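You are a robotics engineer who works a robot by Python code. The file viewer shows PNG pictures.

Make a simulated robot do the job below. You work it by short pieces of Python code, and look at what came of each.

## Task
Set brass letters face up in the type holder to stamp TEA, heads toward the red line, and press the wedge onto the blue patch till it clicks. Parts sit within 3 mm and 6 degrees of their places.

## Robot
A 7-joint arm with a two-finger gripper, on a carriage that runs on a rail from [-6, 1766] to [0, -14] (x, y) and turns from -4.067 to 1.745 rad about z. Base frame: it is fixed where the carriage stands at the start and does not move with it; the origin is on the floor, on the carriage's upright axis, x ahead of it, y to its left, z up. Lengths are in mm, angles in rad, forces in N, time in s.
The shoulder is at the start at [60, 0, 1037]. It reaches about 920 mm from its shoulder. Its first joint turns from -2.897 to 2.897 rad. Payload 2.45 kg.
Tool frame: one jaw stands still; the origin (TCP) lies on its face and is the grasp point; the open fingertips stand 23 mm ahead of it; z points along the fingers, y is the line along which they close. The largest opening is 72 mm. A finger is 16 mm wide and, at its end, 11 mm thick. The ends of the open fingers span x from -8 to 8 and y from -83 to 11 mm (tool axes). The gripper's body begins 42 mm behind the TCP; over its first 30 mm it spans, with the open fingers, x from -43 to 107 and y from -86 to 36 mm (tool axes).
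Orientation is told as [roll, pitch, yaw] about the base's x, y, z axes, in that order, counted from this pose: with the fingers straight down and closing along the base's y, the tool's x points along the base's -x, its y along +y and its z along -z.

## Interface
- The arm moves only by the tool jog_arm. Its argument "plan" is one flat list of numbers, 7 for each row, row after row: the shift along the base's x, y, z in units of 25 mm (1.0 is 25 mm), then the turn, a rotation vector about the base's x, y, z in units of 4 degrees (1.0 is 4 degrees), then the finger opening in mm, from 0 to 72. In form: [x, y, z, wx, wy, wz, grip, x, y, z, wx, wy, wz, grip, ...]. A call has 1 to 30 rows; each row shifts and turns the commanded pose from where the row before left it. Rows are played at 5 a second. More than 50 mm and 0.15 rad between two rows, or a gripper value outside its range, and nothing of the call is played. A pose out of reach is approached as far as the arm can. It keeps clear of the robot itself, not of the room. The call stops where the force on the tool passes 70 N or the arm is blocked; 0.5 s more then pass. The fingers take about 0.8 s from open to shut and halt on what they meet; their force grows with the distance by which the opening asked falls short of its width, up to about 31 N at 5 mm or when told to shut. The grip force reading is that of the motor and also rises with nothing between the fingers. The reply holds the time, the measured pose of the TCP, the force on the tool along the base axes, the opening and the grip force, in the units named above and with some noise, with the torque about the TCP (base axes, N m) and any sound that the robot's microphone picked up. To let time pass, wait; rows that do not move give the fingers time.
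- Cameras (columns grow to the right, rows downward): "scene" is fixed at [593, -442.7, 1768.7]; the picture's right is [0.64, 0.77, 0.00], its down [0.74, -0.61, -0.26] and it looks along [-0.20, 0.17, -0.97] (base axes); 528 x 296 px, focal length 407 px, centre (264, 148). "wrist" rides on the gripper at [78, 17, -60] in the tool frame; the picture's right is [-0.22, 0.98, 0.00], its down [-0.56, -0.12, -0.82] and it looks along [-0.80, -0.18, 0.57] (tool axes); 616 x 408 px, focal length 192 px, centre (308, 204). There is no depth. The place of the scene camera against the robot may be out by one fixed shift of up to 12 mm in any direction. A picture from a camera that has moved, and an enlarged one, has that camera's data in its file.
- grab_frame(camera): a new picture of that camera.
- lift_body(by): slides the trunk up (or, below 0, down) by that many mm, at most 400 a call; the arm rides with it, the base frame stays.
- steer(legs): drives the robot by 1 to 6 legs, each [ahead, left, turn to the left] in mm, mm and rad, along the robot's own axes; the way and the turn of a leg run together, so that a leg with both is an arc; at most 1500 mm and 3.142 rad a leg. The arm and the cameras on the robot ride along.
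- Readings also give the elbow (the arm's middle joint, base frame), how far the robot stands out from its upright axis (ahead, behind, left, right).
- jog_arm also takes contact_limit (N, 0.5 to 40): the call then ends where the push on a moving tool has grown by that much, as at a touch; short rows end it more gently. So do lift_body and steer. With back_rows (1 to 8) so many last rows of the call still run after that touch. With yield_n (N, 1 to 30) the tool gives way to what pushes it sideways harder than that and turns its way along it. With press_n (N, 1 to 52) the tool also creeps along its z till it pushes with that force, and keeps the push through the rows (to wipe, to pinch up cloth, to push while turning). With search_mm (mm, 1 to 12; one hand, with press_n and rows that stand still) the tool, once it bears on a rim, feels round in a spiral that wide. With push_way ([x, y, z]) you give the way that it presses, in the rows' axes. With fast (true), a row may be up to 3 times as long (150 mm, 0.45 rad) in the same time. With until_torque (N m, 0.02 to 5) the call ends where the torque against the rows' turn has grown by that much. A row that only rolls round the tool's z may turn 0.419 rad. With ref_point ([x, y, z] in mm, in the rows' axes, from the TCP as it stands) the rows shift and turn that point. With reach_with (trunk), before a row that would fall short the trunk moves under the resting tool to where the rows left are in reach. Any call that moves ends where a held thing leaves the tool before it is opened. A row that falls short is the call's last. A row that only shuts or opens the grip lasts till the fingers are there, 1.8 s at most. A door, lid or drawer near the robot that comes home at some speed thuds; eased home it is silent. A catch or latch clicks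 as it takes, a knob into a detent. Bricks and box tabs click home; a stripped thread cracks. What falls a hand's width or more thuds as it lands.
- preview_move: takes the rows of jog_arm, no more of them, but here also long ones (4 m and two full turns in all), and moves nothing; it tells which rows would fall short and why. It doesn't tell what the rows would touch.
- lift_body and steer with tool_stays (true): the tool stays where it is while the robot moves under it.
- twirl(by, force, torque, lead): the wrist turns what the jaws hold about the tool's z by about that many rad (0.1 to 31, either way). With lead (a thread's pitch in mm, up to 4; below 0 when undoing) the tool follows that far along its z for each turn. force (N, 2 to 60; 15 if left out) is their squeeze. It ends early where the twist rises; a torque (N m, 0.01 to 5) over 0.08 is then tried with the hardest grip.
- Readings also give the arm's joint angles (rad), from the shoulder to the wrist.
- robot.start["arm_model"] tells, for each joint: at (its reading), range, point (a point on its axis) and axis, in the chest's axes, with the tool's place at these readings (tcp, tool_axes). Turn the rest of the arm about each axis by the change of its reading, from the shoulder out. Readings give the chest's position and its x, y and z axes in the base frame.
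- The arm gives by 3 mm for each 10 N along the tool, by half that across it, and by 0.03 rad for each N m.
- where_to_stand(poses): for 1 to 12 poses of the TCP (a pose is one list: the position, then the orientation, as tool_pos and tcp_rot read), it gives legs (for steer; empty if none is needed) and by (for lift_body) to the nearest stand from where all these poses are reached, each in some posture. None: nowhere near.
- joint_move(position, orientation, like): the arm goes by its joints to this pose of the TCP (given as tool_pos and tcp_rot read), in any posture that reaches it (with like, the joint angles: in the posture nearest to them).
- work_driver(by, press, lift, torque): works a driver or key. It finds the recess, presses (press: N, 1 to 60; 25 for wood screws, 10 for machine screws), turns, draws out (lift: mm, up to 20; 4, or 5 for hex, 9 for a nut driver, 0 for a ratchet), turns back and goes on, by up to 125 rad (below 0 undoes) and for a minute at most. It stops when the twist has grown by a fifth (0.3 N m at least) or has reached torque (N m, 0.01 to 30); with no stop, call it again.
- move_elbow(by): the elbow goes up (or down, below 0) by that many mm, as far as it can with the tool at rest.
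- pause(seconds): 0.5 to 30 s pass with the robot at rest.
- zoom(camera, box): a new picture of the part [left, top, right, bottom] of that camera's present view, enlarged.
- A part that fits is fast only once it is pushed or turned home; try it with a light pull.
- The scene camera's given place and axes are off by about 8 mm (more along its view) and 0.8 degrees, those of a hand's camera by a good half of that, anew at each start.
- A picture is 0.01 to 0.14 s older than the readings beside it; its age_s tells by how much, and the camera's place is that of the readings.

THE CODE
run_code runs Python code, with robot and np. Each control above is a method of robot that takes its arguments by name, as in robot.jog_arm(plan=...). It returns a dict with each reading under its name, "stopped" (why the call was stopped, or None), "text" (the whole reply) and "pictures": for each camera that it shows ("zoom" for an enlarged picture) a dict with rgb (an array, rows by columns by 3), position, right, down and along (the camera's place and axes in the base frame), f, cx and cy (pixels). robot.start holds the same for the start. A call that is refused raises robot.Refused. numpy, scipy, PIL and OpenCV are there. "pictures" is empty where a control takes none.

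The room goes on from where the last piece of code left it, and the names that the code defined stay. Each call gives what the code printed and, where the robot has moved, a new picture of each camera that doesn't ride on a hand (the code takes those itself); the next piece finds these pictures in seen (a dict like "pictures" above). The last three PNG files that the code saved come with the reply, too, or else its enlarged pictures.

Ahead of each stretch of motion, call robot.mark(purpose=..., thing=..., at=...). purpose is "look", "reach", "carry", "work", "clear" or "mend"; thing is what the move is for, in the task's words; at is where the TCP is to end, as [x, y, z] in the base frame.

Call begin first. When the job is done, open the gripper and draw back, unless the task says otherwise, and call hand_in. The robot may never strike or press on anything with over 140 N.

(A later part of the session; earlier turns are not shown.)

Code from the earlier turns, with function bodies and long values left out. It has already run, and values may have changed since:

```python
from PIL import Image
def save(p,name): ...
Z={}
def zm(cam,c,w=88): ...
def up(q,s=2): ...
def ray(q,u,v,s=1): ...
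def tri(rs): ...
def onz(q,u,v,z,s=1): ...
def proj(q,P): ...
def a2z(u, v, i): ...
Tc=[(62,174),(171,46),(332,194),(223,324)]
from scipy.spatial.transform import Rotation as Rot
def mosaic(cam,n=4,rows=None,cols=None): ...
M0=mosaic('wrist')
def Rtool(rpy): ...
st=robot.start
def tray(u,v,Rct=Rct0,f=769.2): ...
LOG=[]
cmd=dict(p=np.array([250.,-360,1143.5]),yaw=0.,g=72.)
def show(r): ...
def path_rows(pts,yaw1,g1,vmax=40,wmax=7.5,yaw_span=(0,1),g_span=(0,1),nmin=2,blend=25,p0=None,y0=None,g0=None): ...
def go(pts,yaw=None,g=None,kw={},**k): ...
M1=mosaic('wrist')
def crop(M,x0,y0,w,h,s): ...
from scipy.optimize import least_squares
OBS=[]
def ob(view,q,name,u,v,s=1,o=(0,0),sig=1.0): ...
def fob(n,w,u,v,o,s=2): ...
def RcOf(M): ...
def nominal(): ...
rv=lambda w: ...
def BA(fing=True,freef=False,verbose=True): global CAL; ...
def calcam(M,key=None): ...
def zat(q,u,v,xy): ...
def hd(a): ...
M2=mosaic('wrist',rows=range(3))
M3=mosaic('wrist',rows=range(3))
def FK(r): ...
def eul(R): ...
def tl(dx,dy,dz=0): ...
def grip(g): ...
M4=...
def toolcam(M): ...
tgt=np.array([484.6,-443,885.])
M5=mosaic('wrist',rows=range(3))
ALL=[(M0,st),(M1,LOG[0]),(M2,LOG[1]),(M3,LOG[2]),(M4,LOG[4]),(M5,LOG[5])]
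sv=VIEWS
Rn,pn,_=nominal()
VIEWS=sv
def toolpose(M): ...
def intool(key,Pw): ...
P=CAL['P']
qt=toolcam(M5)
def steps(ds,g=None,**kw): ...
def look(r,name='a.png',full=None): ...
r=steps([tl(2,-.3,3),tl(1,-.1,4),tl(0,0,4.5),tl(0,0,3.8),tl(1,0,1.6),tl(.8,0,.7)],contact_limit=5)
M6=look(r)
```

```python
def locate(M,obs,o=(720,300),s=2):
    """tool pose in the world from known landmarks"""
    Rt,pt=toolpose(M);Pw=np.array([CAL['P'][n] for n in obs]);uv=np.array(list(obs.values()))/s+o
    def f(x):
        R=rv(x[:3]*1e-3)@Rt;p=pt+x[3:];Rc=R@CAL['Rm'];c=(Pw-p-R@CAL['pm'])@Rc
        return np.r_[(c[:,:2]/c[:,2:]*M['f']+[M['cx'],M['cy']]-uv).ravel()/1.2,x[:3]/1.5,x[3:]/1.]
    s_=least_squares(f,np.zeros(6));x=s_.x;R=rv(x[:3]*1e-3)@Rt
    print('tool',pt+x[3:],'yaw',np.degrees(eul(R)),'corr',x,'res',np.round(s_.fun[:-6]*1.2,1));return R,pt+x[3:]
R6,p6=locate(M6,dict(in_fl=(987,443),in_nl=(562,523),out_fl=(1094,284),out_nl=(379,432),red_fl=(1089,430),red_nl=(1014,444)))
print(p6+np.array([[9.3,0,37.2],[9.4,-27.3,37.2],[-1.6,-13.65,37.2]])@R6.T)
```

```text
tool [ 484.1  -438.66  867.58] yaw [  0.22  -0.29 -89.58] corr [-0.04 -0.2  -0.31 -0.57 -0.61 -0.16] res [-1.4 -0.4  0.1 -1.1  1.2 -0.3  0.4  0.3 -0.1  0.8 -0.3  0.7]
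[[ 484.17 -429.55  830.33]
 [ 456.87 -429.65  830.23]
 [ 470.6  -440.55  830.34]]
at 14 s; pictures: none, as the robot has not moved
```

```python
cmd['p']=np.array([484.2,-438.5,867.6])
robot.mark(purpose='clear',thing='brass letter A',at=[485.4,-438.5,900])
r=steps([[0,0,0],tl(0,.8,-.5)][:1],g=40)
cE=np.array([627.6,-120.5,863.]);tgt=cE+16*hd(66.4)
robot.mark(purpose='reach',thing='brass letter E',at=(tgt-[0,0,25.5]).tolist())
r=go([cmd['p']+tl(0,1.2,-1.5),cmd['p']+tl(0,1.5,-48),tgt+[0,0,42],tgt],yaw=-23.6,vmax=40,blend=28,yaw_span=(.1,.9))
M7=look(r,full='b.png')
print((proj(calcam(M7),[P[f'E{i}'] for i in range(4)])-[720,300])*2)
Z['h1']=zm('scene',(222,219),88);up(Z['h1']).save('c.png')
```

```text
aim {'p': array([ 484.2, -438.5,  867.6]), 'yaw': -89.8, 'g': 40} FK [ 484.41 -439.36  868.54]
{'time_s': 14.2, 'tool_pos': [485.5, -437.4, 867.6], 'tcp_rot': [-0.002, -0.002, -1.564], 'ft_force': [2.7, -1.9, 0.7], 'ft_torque': [-0.03, -0.07, -0.03], 'grip_width': 40.3, 'grip_force': 0.1, 'joint angles': [0.496, 1.007, -0.548, 1.398, 0.311, 1.054, 0.073], 'stopped': None}
   ['mean force: [2.08, -0.72, 0.29]', "joints allow a turn about the tool's z of: [4.189, -3.84]"]
17 rows; aim {'p': array([ 634.01, -105.84,  863.  ]), 'yaw': -23.6, 'g': 40}
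{'time_s': 18.1, 'tool_pos': [634.2, -107.3, 863.3], 'tcp_rot': [-0.004, 0.001, -0.41], 'ft_force': [-0.8, -0.1, -0.3], 'ft_torque': [0.0, 0.0, 0.02], 'grip_width': 40.3, 'grip_force': 0.1, 'joint angles': [0.023, 0.909, -0.262, 1.518, 0.066, 0.88, -0.225], 'stopped': None}
   ["joints allow a turn about the tool's z of: [4.712, -3.491]"]
fused [ 633.92 -107.61  863.86]
[[ 592.65  398.13]
 [ 947.08  324.3 ]
 [1014.35  558.01]
 [ 702.55  617.82]]
at 18 s; pictures: scene, a.png, b.png, c.png
```

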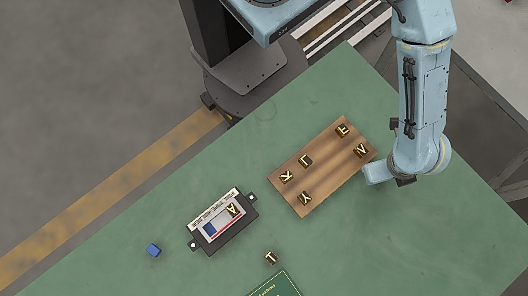

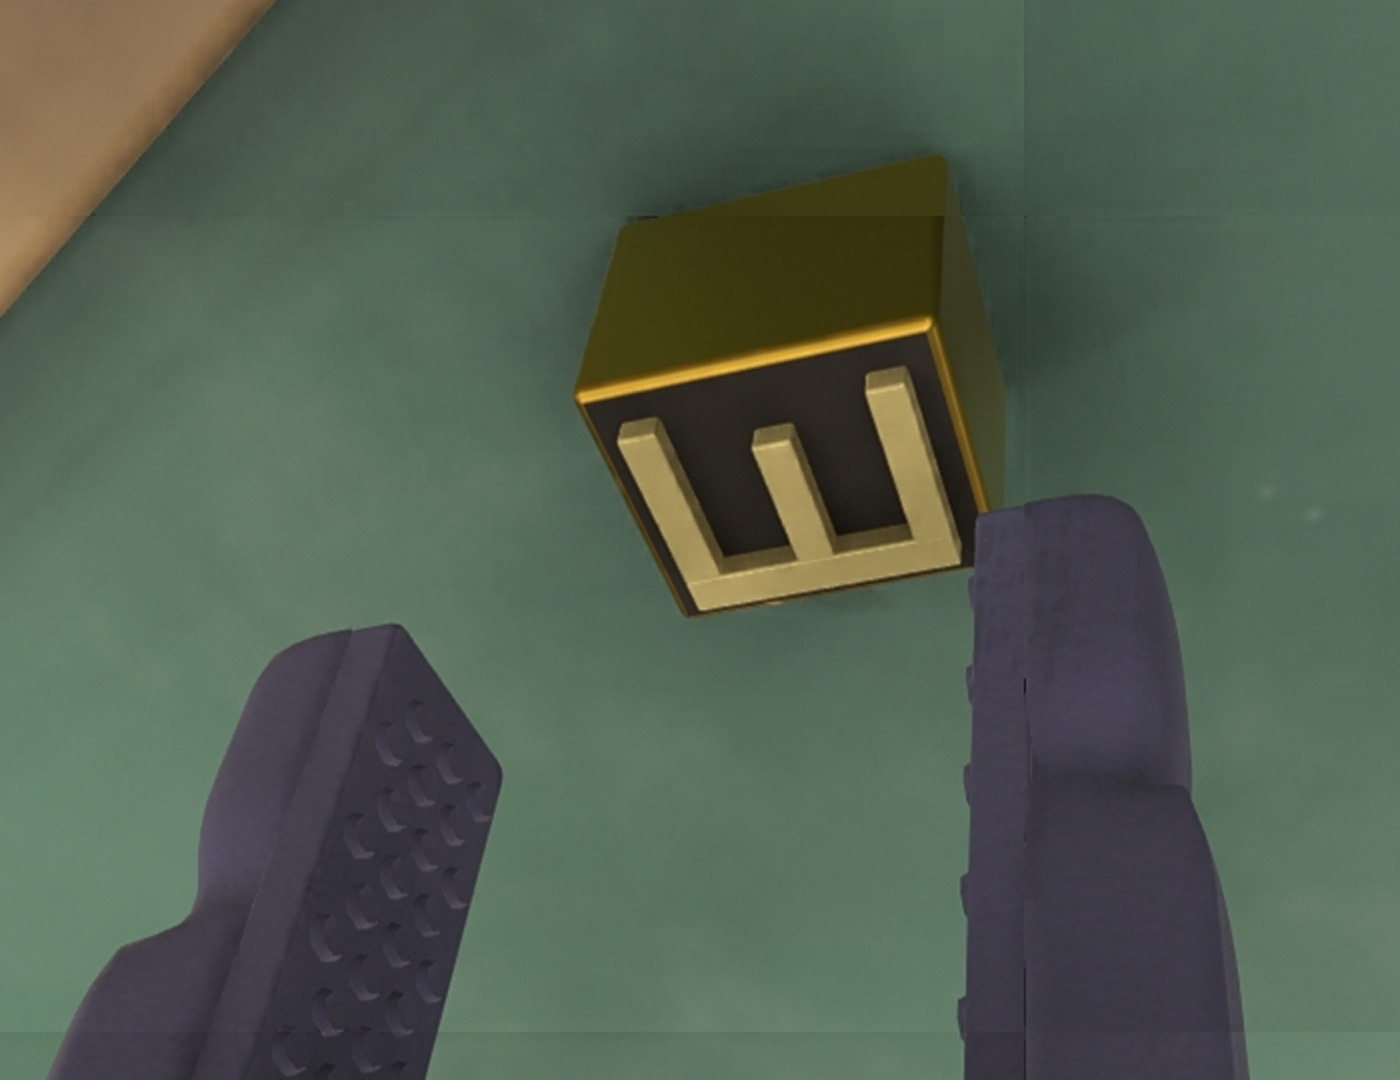

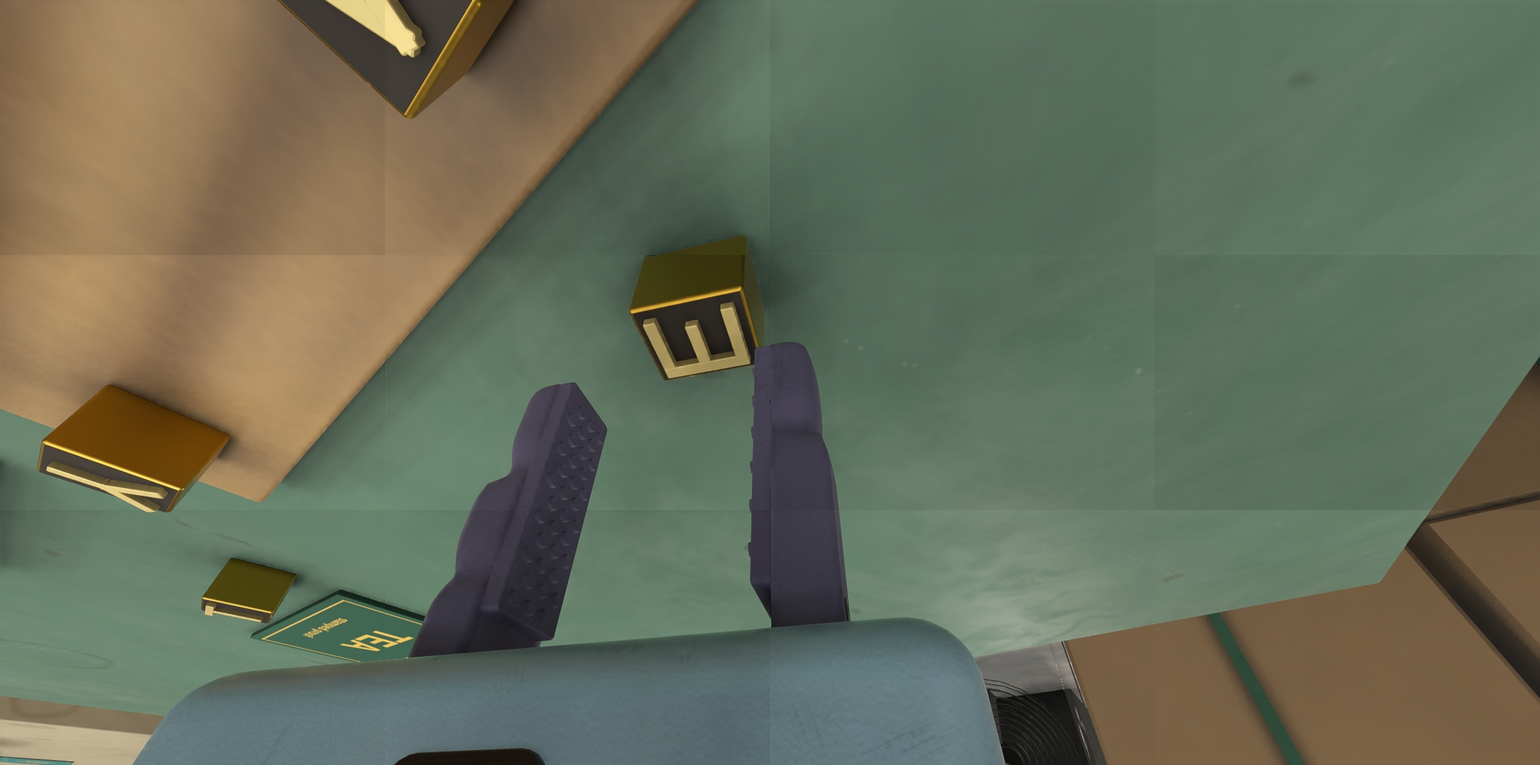

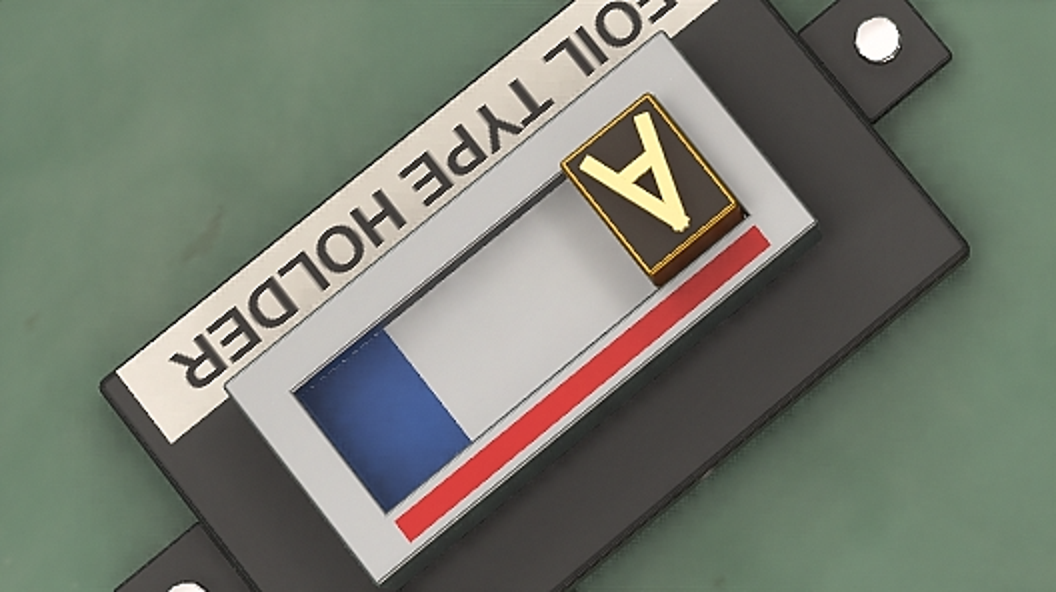

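```python
def rel(M,pts,z=823.8):
    q=calcam(M);Rt,pt=toolpose(M)
    A=np.array([onz(q,720+u/2,300+v/2,z) for u,v in pts]);T=(A-pt)@Rt
    c=(T[1]+T[2])/2;print(T,'centre',c,'world',(A[1]+A[2])/2,'skew',np.degrees(np.arctan2(T[1,0]-T[0,0],T[1,1]-T[0,1])));return c
c=rel(M7,[(578,398),(932,324),(686,615)])
qs=calcam(Z['h1'],'S');print(np.array([onz(qs,u,v,853.7,2) for u,v in [(560,165),(648,94),(738,205),(650,276)]]))
assert abs(c[0])<3 and abs(c[1]+15.5)<3
tgt=cmd['p']+tl(c[0],c[1]+15.5,c[2]-13.8)
r=go([tgt],vmax=14,kw=dict(contact_limit=6))
M8=look(r)
```

```text
[[ 11.41 -28.71  40.2 ]
 [ 11.43  -1.64  40.08]
 [ -9.27 -28.79  40.18]] centre [  1.08 -15.22  40.13] world [ 626.72 -121.26  823.8 ] skew 0.034258164049612544
[[ 457.09 -451.4   853.7 ]
 [ 457.13 -430.07  853.7 ]
 [ 484.57 -429.97  853.7 ]
 [ 484.42 -451.17  853.7 ]]
4 rows; aim {'p': array([ 633.13, -105.15,  836.67]), 'yaw': -23.6, 'g': 40}
{'time_s': 19.8, 'tool_pos': [633.7, -104.5, 835.1], 'tcp_rot': [-0.004, 0.001, -0.41], 'ft_force': [0.4, -0.6, -0.8], 'ft_torque': [-0.01, -0.02, 0.01], 'grip_width': 40.3, 'grip_force': 0.1, 'joint angles': [0.017, 0.956, -0.264, 1.524, 0.115, 0.824, -0.229], 'stopped': None}
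   ["joints allow a turn about the tool's z of: [4.712, -3.491]"]
fused [ 633.36 -104.14  836.08]
at 20 s; pictures: scene, a.png
```

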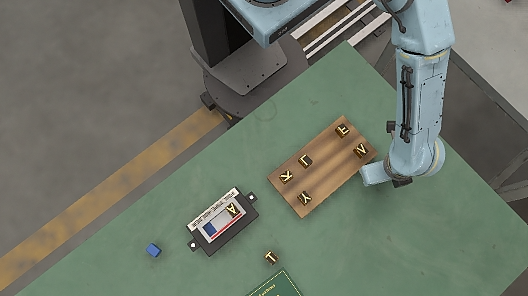

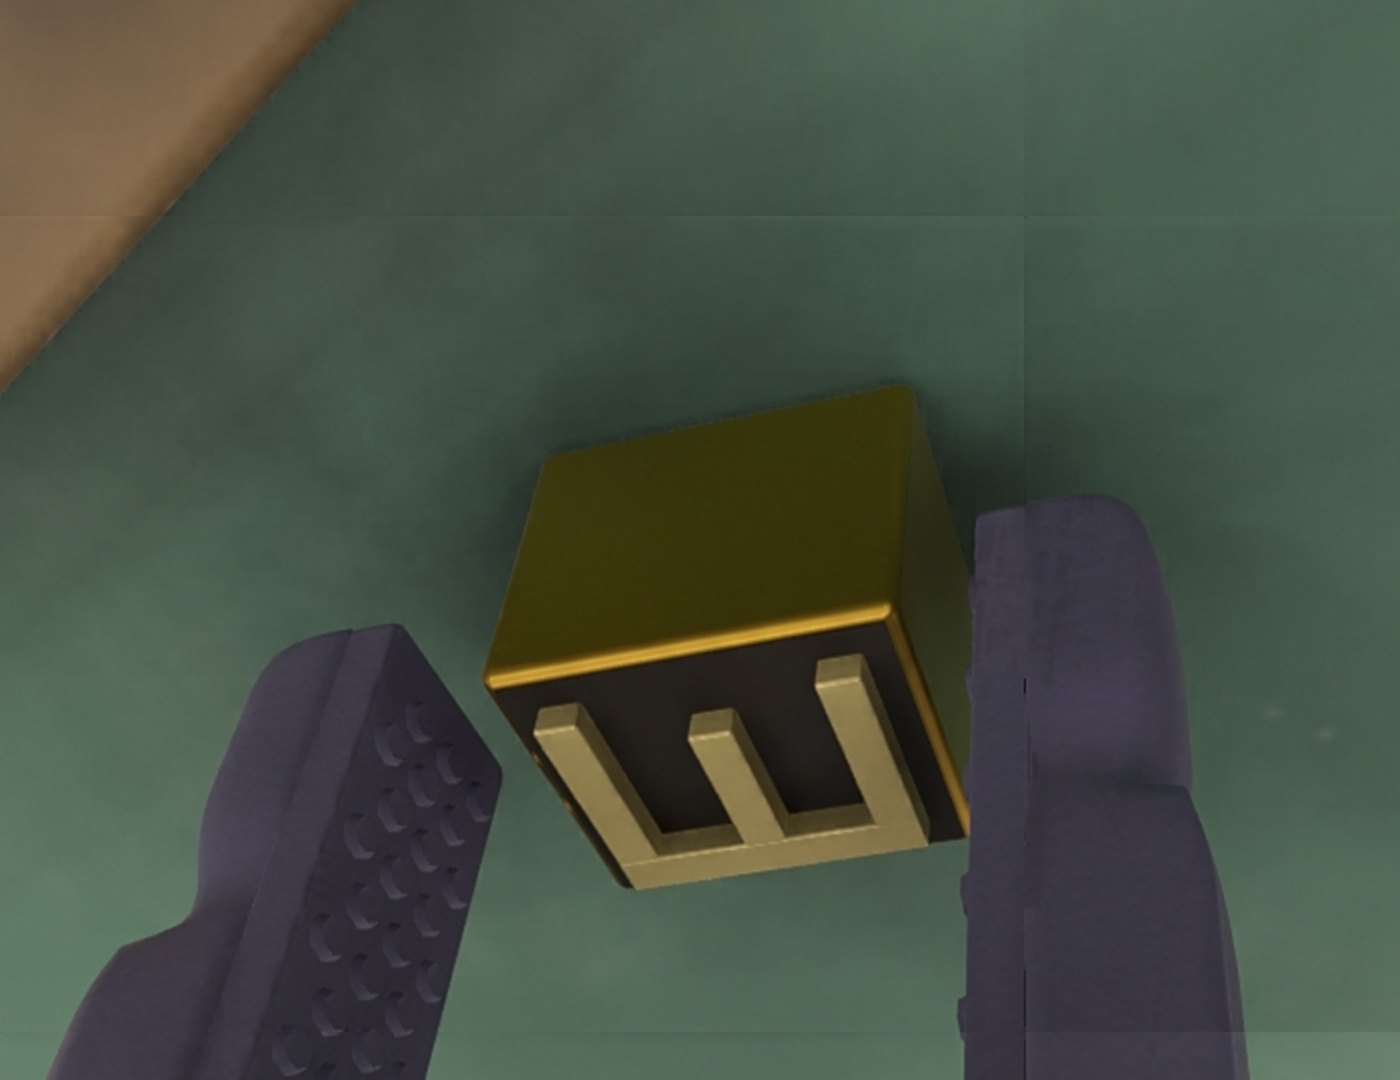

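```python
r=grip(0)
assert 25<r['grip_width']<29
tgt=np.array([484.3,-466,884.])
robot.mark(purpose='carry',thing='brass letter E',at=[484.3,-461.7,866])
r=go([cmd['p']+[0,0,75],tgt+[0,0,42],tgt],yaw=-89.8,vmax=38,blend=35,yaw_span=(.1,.88))
M9=look(r)
for n in P:
    if n[:2] in('in','re','ou'):print(n,(proj(calcam(M9),P[n])-[720,300])*2)
```

```text
{'time_s': 20.5, 'tool_pos': [634.2, -104.4, 837.1], 'tcp_rot': [-0.004, 0.001, -0.41], 'ft_force': [0.5, 0.2, -0.7], 'ft_torque': [-0.01, -0.03, -0.02], 'grip_width': 27.3, 'grip_force': 31.0, 'joint angles': [0.017, 0.956, -0.264, 1.522, 0.115, 0.826, -0.23], 'stopped': None}
   ['mean force: [-0.16, -0.36, 0.39]', "joints allow a turn about the tool's z of: [4.712, -3.491]"]
19 rows; aim {'p': array([ 484.3, -466. ,  884. ]), 'yaw': -89.8, 'g': 0}
{'time_s': 24.7, 'tool_pos': [482.7, -463.9, 880.4], 'tcp_rot': [0.002, 0.005, -1.563], 'ft_force': [0.4, -0.2, -0.7], 'ft_torque': [-0.03, -0.01, 0.0], 'grip_width': 27.3, 'grip_force': 30.7, 'joint angles': [0.548, 1.025, -0.543, 1.3, 0.26, 1.136, 0.056], 'stopped': None}
   ["joints allow a turn about the tool's z of: [4.014, -3.84]"]
fused [ 483.39 -464.42  880.86]
in_fl [[900.22 -79.4 ]]
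in_fr [[1130.46  887.19]]
in_nl [[424.2   34.97]]
in_nr [[855.89 924.39]]
out_fl [[1021.4  -322.13]]
out_fr [[1226.68  928.17]]
out_nl [[206.65 -98.34]]
out_nr [[802.86 985.91]]
red_fl [[1019.09  -98.11]]
red_fr [[1198.78  879.92]]
red_nl [[933.37 -78.42]]
red_nr [[1149.06  886.18]]
at 25 s; pictures: scene, a.png
```

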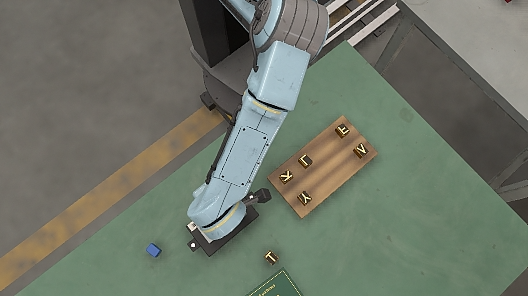

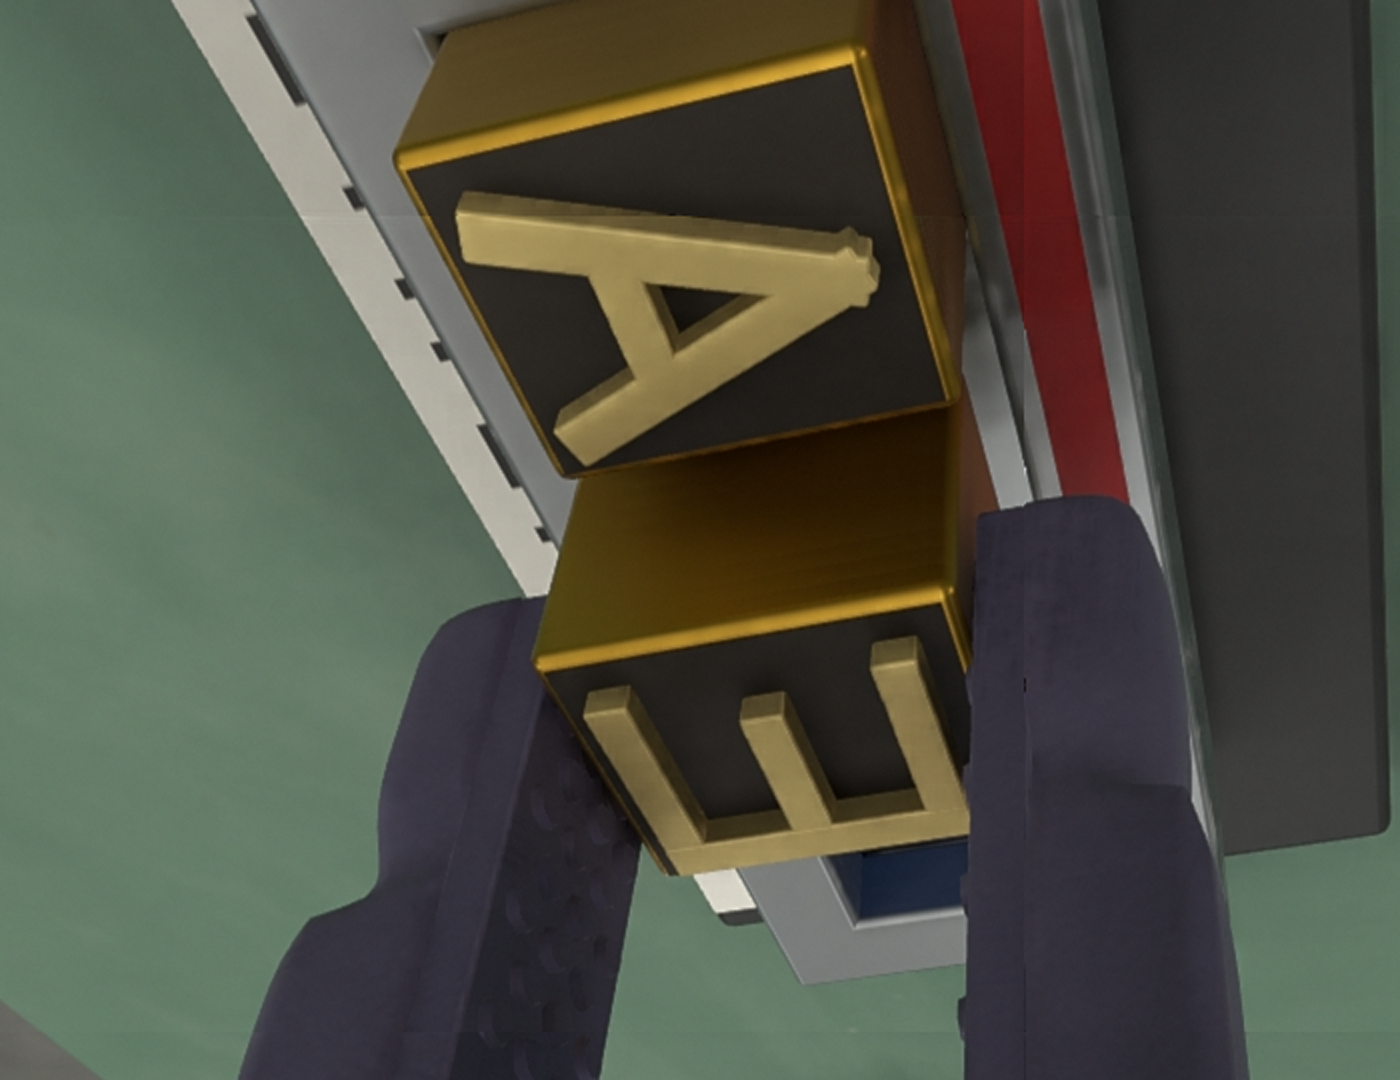

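```python
crop(M9,720,60,700,400,2).save('b.png')
qt=toolcam(M9)
for z in (12,12.5,13): print(np.array([onz(qt,720+u/2,300+v/2,z) for u,v in [(538,665),(947,596),(666,873)]]))
```

```text
[[ 10.51 -26.97  12.  ]
 [ 10.19  -0.14  12.  ]
 [-10.2  -27.11  12.  ]]
[[ 10.12 -27.26  12.5 ]
 [  9.8   -0.25  12.5 ]
 [-10.73 -27.4   12.5 ]]
[[  9.73 -27.56  13.  ]
 [  9.4   -0.37  13.  ]
 [-11.26 -27.7   13.  ]]
at 25 s; pictures: b.png
```

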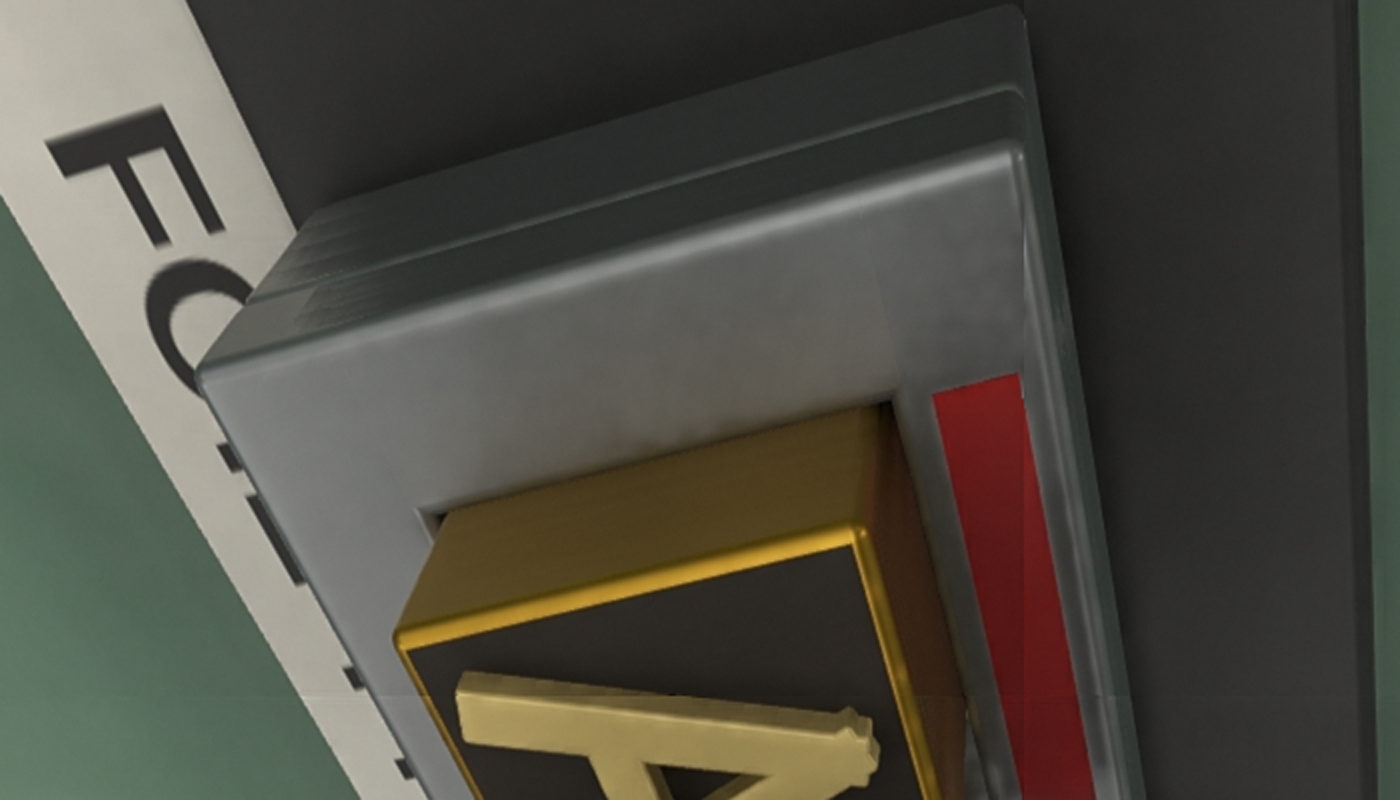

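```python
R9,p9=locate(M9,dict(in_fl=(898,391-480),in_nl=(415,509-480),out_fl=(1017,152-480),out_nl=(200,373-480),red_fl=(1019,373-480),red_nl=(932,394-480),in_nr=(855,927),out_nr=(804,985)))
def camat(M,R,p):
    q=dict(M);Rc=R@CAL['Rm'];q.update(position=p+R@CAL['pm'],right=Rc[:,0],down=Rc[:,1],along=Rc[:,2]);return q
q=camat(M9,R9,p9)
print(np.array([onz(q,720+u/2,300+v/2,853.7) for u,v in [(399,160),(860,53),(954,400),(567,475)]]))
print('E foot',p9+np.array([[10.7,0.1,36],[10.9,-27.4,36],[-.2,-13.7,36],[-.2,-13.7,12.3]])@R9.T)
```

```text
tool [ 483.38 -464.93  880.45] yaw [  0.07   0.18 -89.58] corr [ 0.13  0.08 -0.36 -0.01 -0.51 -0.4 ] res [-0.2  1.2  1.8  0.   1.2 -2.1 -0.5  0.7 -0.9  0.7 -0.5  0.1 -0.2 -1.3 -1.3  0.6]
[[ 457.14 -430.23  853.7 ]
 [ 484.19 -430.33  853.7 ]
 [ 484.15 -451.22  853.7 ]
 [ 457.33 -451.18  853.7 ]]
E foot [[ 483.44 -454.12  844.49]
 [ 455.94 -454.12  844.45]
 [ 469.73 -465.12  844.44]
 [ 469.7  -465.19  868.14]]
at 25 s; pictures: none, as the robot has not moved
```

```python
r=steps([[1.1,.5,-2],[.1,0,-4.5],[0,0,-4.3],[0,1.2,-2.1],[0,.8,-.9]],contact_limit=5)
M10=look(r);crop(M10,720,160,700,540,2).save('a.png')
```

```text
aim {'p': array([ 485.5, -463.5,  870.2]), 'yaw': -89.8, 'g': 0} FK [ 484.44 -463.66  868.77]
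{'time_s': 26.1, 'tool_pos': [486.4, -462.8, 867.5], 'tcp_rot': [0.002, 0.005, -1.563], 'ft_force': [0.9, 0.3, -1.5], 'ft_torque': [0.01, -0.05, -0.01], 'grip_width': 27.3, 'grip_force': 30.9, 'joint angles': [0.548, 1.042, -0.536, 1.304, 0.274, 1.114, 0.063], 'stopped': None}
   ["joints allow a turn about the tool's z of: [4.014, -3.84]"]
fused [ 485.36 -462.79  868.  ]
at 26 s; pictures: scene, a.png
```

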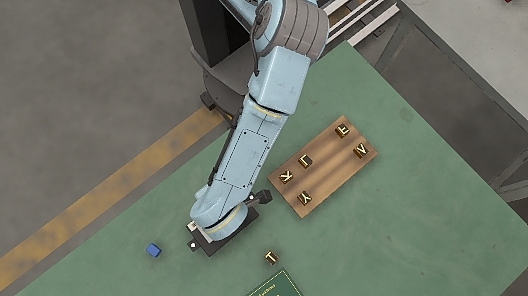

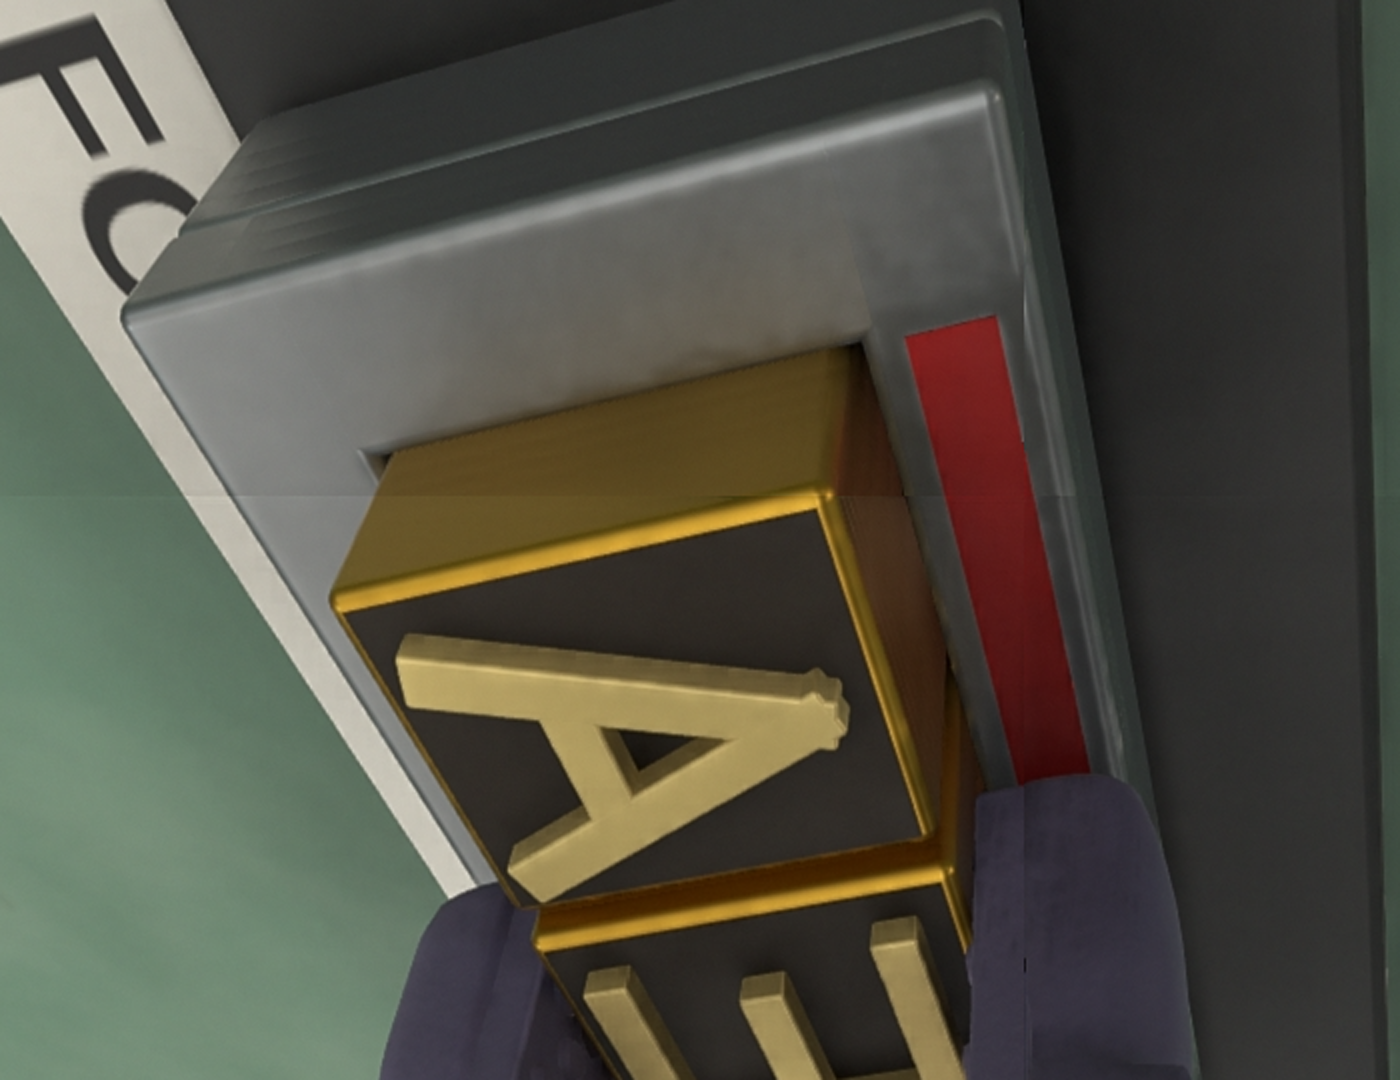

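```python
R_,p_=locate(M10,dict(in_fl=(870,335),in_nl=(359,450),out_fl=(990,94),out_nl=(126,320),red_fl=(996,316),red_nl=(905,337)),o=(720,160))
q=camat(M10,R_,p_)
print(np.array([onz(q,720+u/2,160+v/2,853.7) for u,v in [(334,603),(826,497),(932,836),(523,905)]]))
print('E foot',p_+np.array([[10.7,0.1,36],[10.9,-27.4,36],[-.2,-13.7,36],[-.2,-13.7,12.3]])@R_.T)
```

```text
tool [ 485.09 -462.88  868.09] yaw [  0.07   0.22 -89.61] corr [-0.12 -0.15 -0.13 -0.28 -0.1   0.08] res [-1.3  0.6  1.7  0.7  1.9 -1.6 -0.2 -0.8 -1.   1.  -1.2  0.5]
[[ 456.95 -430.26  853.7 ]
 [ 484.24 -430.35  853.7 ]
 [ 484.2  -451.41  853.7 ]
 [ 457.26 -451.1   853.7 ]]
E foot [[ 485.16 -452.04  832.13]
 [ 457.66 -452.03  832.09]
 [ 471.43 -463.04  832.07]
 [ 471.4  -463.13  855.77]]
at 26 s; pictures: none, as the robot has not moved
```

```python
r=steps([[-.3,.5,-1.2],[0,0,-1.0]],contact_limit=4)
M11=look(r);crop(M11,720,160,700,540,2).save('a.png')
cT=np.mean([P[f'T{i}'] for i in range(4)],0);print(cT,np.degrees(np.arctan2(*(P['T1']+P['T0']-P['T2']-P['T3'])[[1,0]])))
p=np.array(r['tool_pos'])
a=np.r_[cT[:2],838]+15.5*hd(8);b=np.array([457.4,-485,868])
print(robot.preview_move(plan=[0,0,2,0,0,0,40,*((a-p)/25),0,0,2,40,0,0,-2,0,0,0,40,0,0,3,0,0,0,40,*((b-a)/25-[0,0,1]),0,0,172/4,40,0,0,-2,0,0,0,40])['text'])
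a=np.r_[cT[:2],838]+15.5*hd(188);b=np.array([484.6,-485,868])
print(robot.preview_move(plan=[0,0,2,0,0,0,40,*((a-p)/50),0,0,94/4,40,*((a-p)/50),0,0,94/4,40,0,0,-2,0,0,0,40])['text'])
print(robot.preview_move(plan=[0,0,2,0,0,0,40,*((a-p)/50),0,0,-86/4,40,*((a-p)/50),0,0,-86/4,40,0,0,-2,0,0,0,40])['text'])
```

```text
aim {'p': array([ 485.2, -463. ,  868. ]), 'yaw': -89.8, 'g': 0} FK [ 484.91 -464.41  867.45]
{'time_s': 26.7, 'tool_pos': [486.4, -462.4, 866.6], 'tcp_rot': [0.002, 0.004, -1.563], 'ft_force': [-0.4, -0.1, -1.5], 'ft_torque': [0.01, 0.02, -0.01], 'grip_width': 27.3, 'grip_force': 31.0, 'joint angles': [0.548, 1.045, -0.536, 1.302, 0.276, 1.11, 0.063], 'stopped': None}
   ["joints allow a turn about the tool's z of: [4.014, -3.84]"]
fused [ 485.3  -462.9   867.27]
[ 607.34 -439.03  823.84] -172.22182691570396
every row is in reach
every row is in reach
every row is in reach
at 27 s; pictures: scene, a.png
```

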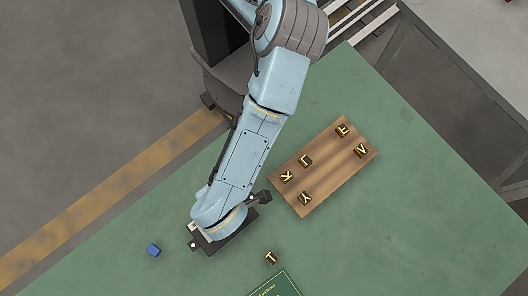

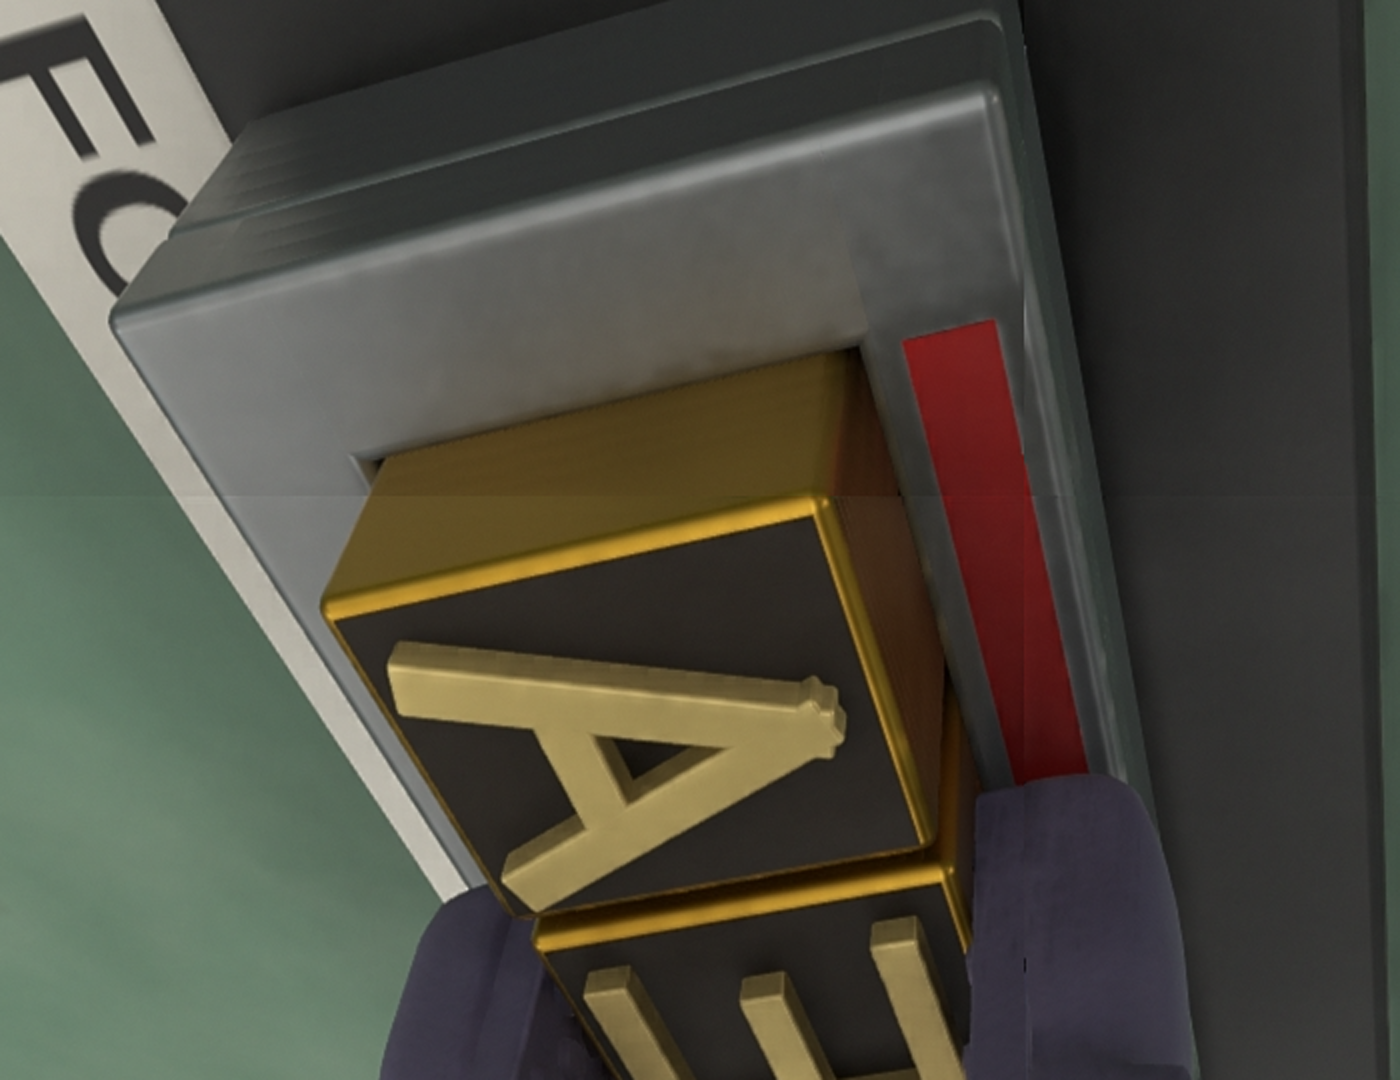

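```python
R_,p_=locate(M11,dict(in_fl=(868,339),in_nl=(350,455),out_fl=(989,95),out_nl=(114,323),red_fl=(995,320),red_nl=(903,342)),o=(720,160))
print('E foot',p_+np.array([[10.7,0.1,36],[10.9,-27.4,36],[-.2,-13.7,36]])@R_.T)
r=steps([[-.3,.9,-1.0],[0,.3,-1.2]],contact_limit=3)
M12=look(r);crop(M12,720,160,700,540,2).save('a.png')
```

```text
tool [ 485.06 -463.19  866.83] yaw [  0.07   0.14 -89.6 ] corr [-0.15 -0.09  0.15 -0.24 -0.3  -0.44] res [-1.6  0.6  2.   0.7  1.9 -1.5 -0.3 -0.5 -0.9  0.9 -1.2  0. ]
E foot [[ 485.13 -452.4   830.86]
 [ 457.63 -452.4   830.82]
 [ 471.4  -463.4   830.81]]
aim {'p': array([ 484.9, -461.8,  865.8]), 'yaw': -89.8, 'g': 0} FK [ 484.3  -463.21  866.58]
{'time_s': 27.3, 'tool_pos': [484.5, -463.1, 866.3], 'tcp_rot': [0.002, 0.004, -1.563], 'ft_force': [0.2, -0.7, 1.9], 'ft_torque': [-0.02, 0.03, 0.01], 'grip_width': 27.3, 'grip_force': 30.2, 'joint angles': [0.548, 1.044, -0.534, 1.307, 0.278, 1.107, 0.063], 'stopped': None}
   ["joints allow a turn about the tool's z of: [4.014, -3.84]"]
fused [ 484.64 -463.07  866.15]
at 27 s; pictures: scene, a.png
```

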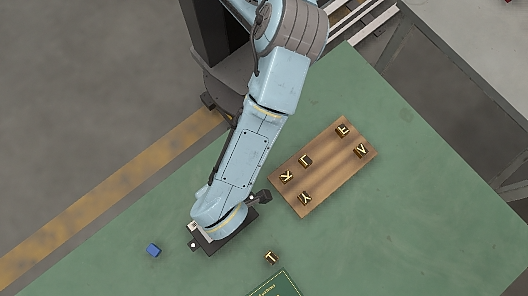

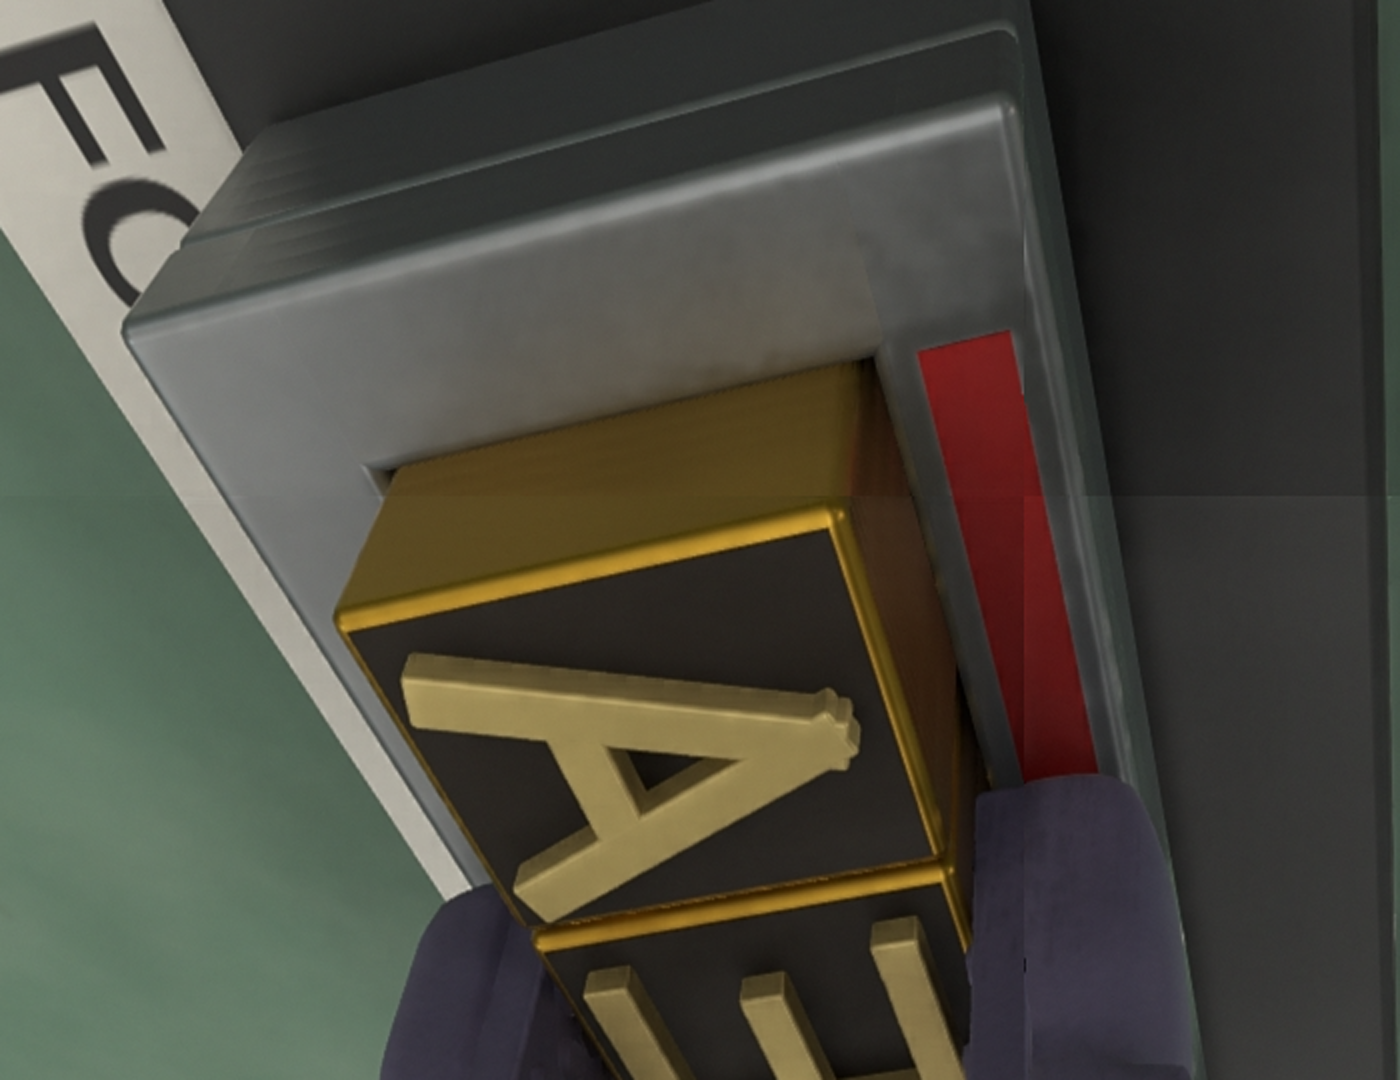

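```python
cW=np.mean([P[f'W{i}'] for i in range(4)],0);aW=np.degrees(np.arctan2(*(P['W2']+P['W3']-P['W0']-P['W1'])[[1,0]]));print(cW,aW)
def prev(seq):
    p=np.array(r['tool_pos']);y=cmd['yaw'];rows=[]
    for q,yy in seq:
        q=np.array(q,float);rows+=[*((q-p)/25),0,0,(yy-y)/4,40];p=q;y=yy
    x=robot.preview_move(plan=[float(v) for v in rows]);print({k:v for k,v in x.items() if k!='pictures'})
def at(c,yaw,z): return np.r_[c[:2],z]+15.5*hd(yaw+90)
H3=np.array([471,-485]);H4=np.array([471,-507])
def seq(y1,y2,y3,y4):
    s=[([484,-463,910],-90)]
    for c,y,z in [(cT,y1,837),(H3,y2,867),(cW,y3,837),(H4,y4,867)]: s+=[(at(c,y,910),y),(at(c,y,z),y),(at(c,y,910),y)]
    return s
prev(seq(-82,90,103,90));prev(seq(-82,100,115,100));prev(seq(-82,-270,-257,-270));prev(seq(-82,-280,-270,-280));prev(seq(-262,-90,-77,-90))
```

```text
[ 424.27 -635.84  823.71] 13.066398491498859
{'stopped': None, 'text': 'would fall short: row 8, 9, 10 (row 8: joint 7 at its end (1 is at the shoulder); short by 26.0 mm and 0.035 rad; another posture of the arm reaches the last pose; with reach_with the robot looks for a place from which the rows are in reach)', 'would fall short': 'row 8, 9, 10 (row 8: joint 7 at its end (1 is at the shoulder); short by 26.0 mm and 0.035 rad; another posture of the arm reaches the last pose; with reach_with the robot looks for a place from which the rows are in reach)'}
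{'stopped': None, 'text': 'would fall short: row 8, 9, 10, 11 (row 8: joint 7 at its end (1 is at the shoulder); short by 57.0 mm and 0.105 rad; another posture of the arm reaches the last pose; with reach_with the robot looks for a place from which the rows are in reach)', 'would fall short': 'row 8, 9, 10, 11 (row 8: joint 7 at its end (1 is at the shoulder); short by 57.0 mm and 0.105 rad; another posture of the arm reaches the last pose; with reach_with the robot looks for a place from which the rows are in reach)'}
{'stopped': None, 'text': 'every row is in reach', 'every row is in reach': ''}
{'stopped': None, 'text': 'every row is in reach', 'every row is in reach': ''}
{'stopped': None, 'text': 'would fall short: row 8, 9, 10 (row 8: the arm is stretched; short by 7.0 mm and 0.0 rad; another posture of the arm reaches the last pose; with reach_with the robot looks for a place from which the rows are in reach)', 'would fall short': 'row 8, 9, 10 (row 8: the arm is stretched; short by 7.0 mm and 0.0 rad; another posture of the arm reaches the last pose; with reach_with the robot looks for a place from which the rows are in reach)'}
at 27 s; pictures: scene
```

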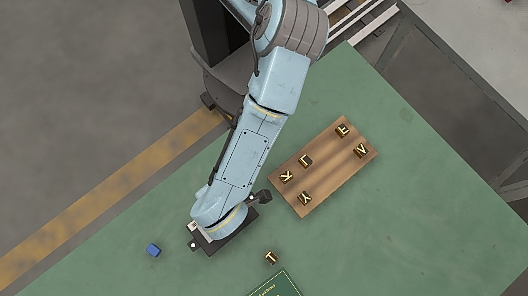

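```python
cmd['p']=np.array([484.7,-462.6,866.0])
robot.mark(purpose='clear',thing='brass letter E',at=[486,-462.6,900])
r=steps([[0,0,0]],g=40)
tgt=np.r_[cT[:2],864]+15.8*hd(8)
robot.mark(purpose='reach',thing='brass letter T',at=(tgt-[0,0,26.5]).tolist())
r=go([cmd['p']+tl(0,1.2,-1.5),cmd['p']+tl(0,1.5,-44),tgt+[0,0,32],tgt],yaw=-82,vmax=32,blend=24,yaw_span=(.2,.9))
M13=look(r,full='b.png')
print((proj(calcam(M13),[P[f'T{i}'] for i in range(4)])-[720,300])*2)
Z['h2']=zm('scene',(222,219),88);up(Z['h2']).save('c.png')
```

```text
aim {'p': array([ 484.7, -462.6,  866. ]), 'yaw': -89.8, 'g': 40} FK [ 484.32 -463.38  865.98]
{'time_s': 27.9, 'tool_pos': [484.2, -461.5, 865.0], 'tcp_rot': [0.002, 0.004, -1.563], 'ft_force': [0.7, -0.2, 0.4], 'ft_torque': [-0.01, 0.01, -0.04], 'grip_width': 40.3, 'grip_force': 0.1, 'joint angles': [0.548, 1.045, -0.534, 1.307, 0.279, 1.105, 0.063], 'stopped': None}
   ['mean force: [0.54, -0.44, 0.79]', "joints allow a turn about the tool's z of: [4.014, -3.84]"]
9 rows; aim {'p': array([ 622.99, -436.83,  864.  ]), 'yaw': -82, 'g': 40}
{'time_s': 30.2, 'tool_pos': [624.8, -434.6, 862.7], 'tcp_rot': [0.0, -0.005, -1.431], 'ft_force': [-0.1, 0.1, -0.5], 'ft_torque': [0.0, -0.01, -0.05], 'grip_width': 40.3, 'grip_force': 0.0, 'joint angles': [0.501, 1.286, -0.52, 0.707, 0.103, 1.464, 0.161], 'stopped': None}
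   ["joints allow a turn about the tool's z of: [3.142, -3.491]"]
fused [ 623.93 -434.77  862.58]
[[679.25 655.22]
 [565.27 449.17]
 [914.88 372.67]
 [987.58 600.11]]
at 30 s; pictures: scene, a.png, b.png, c.png
```

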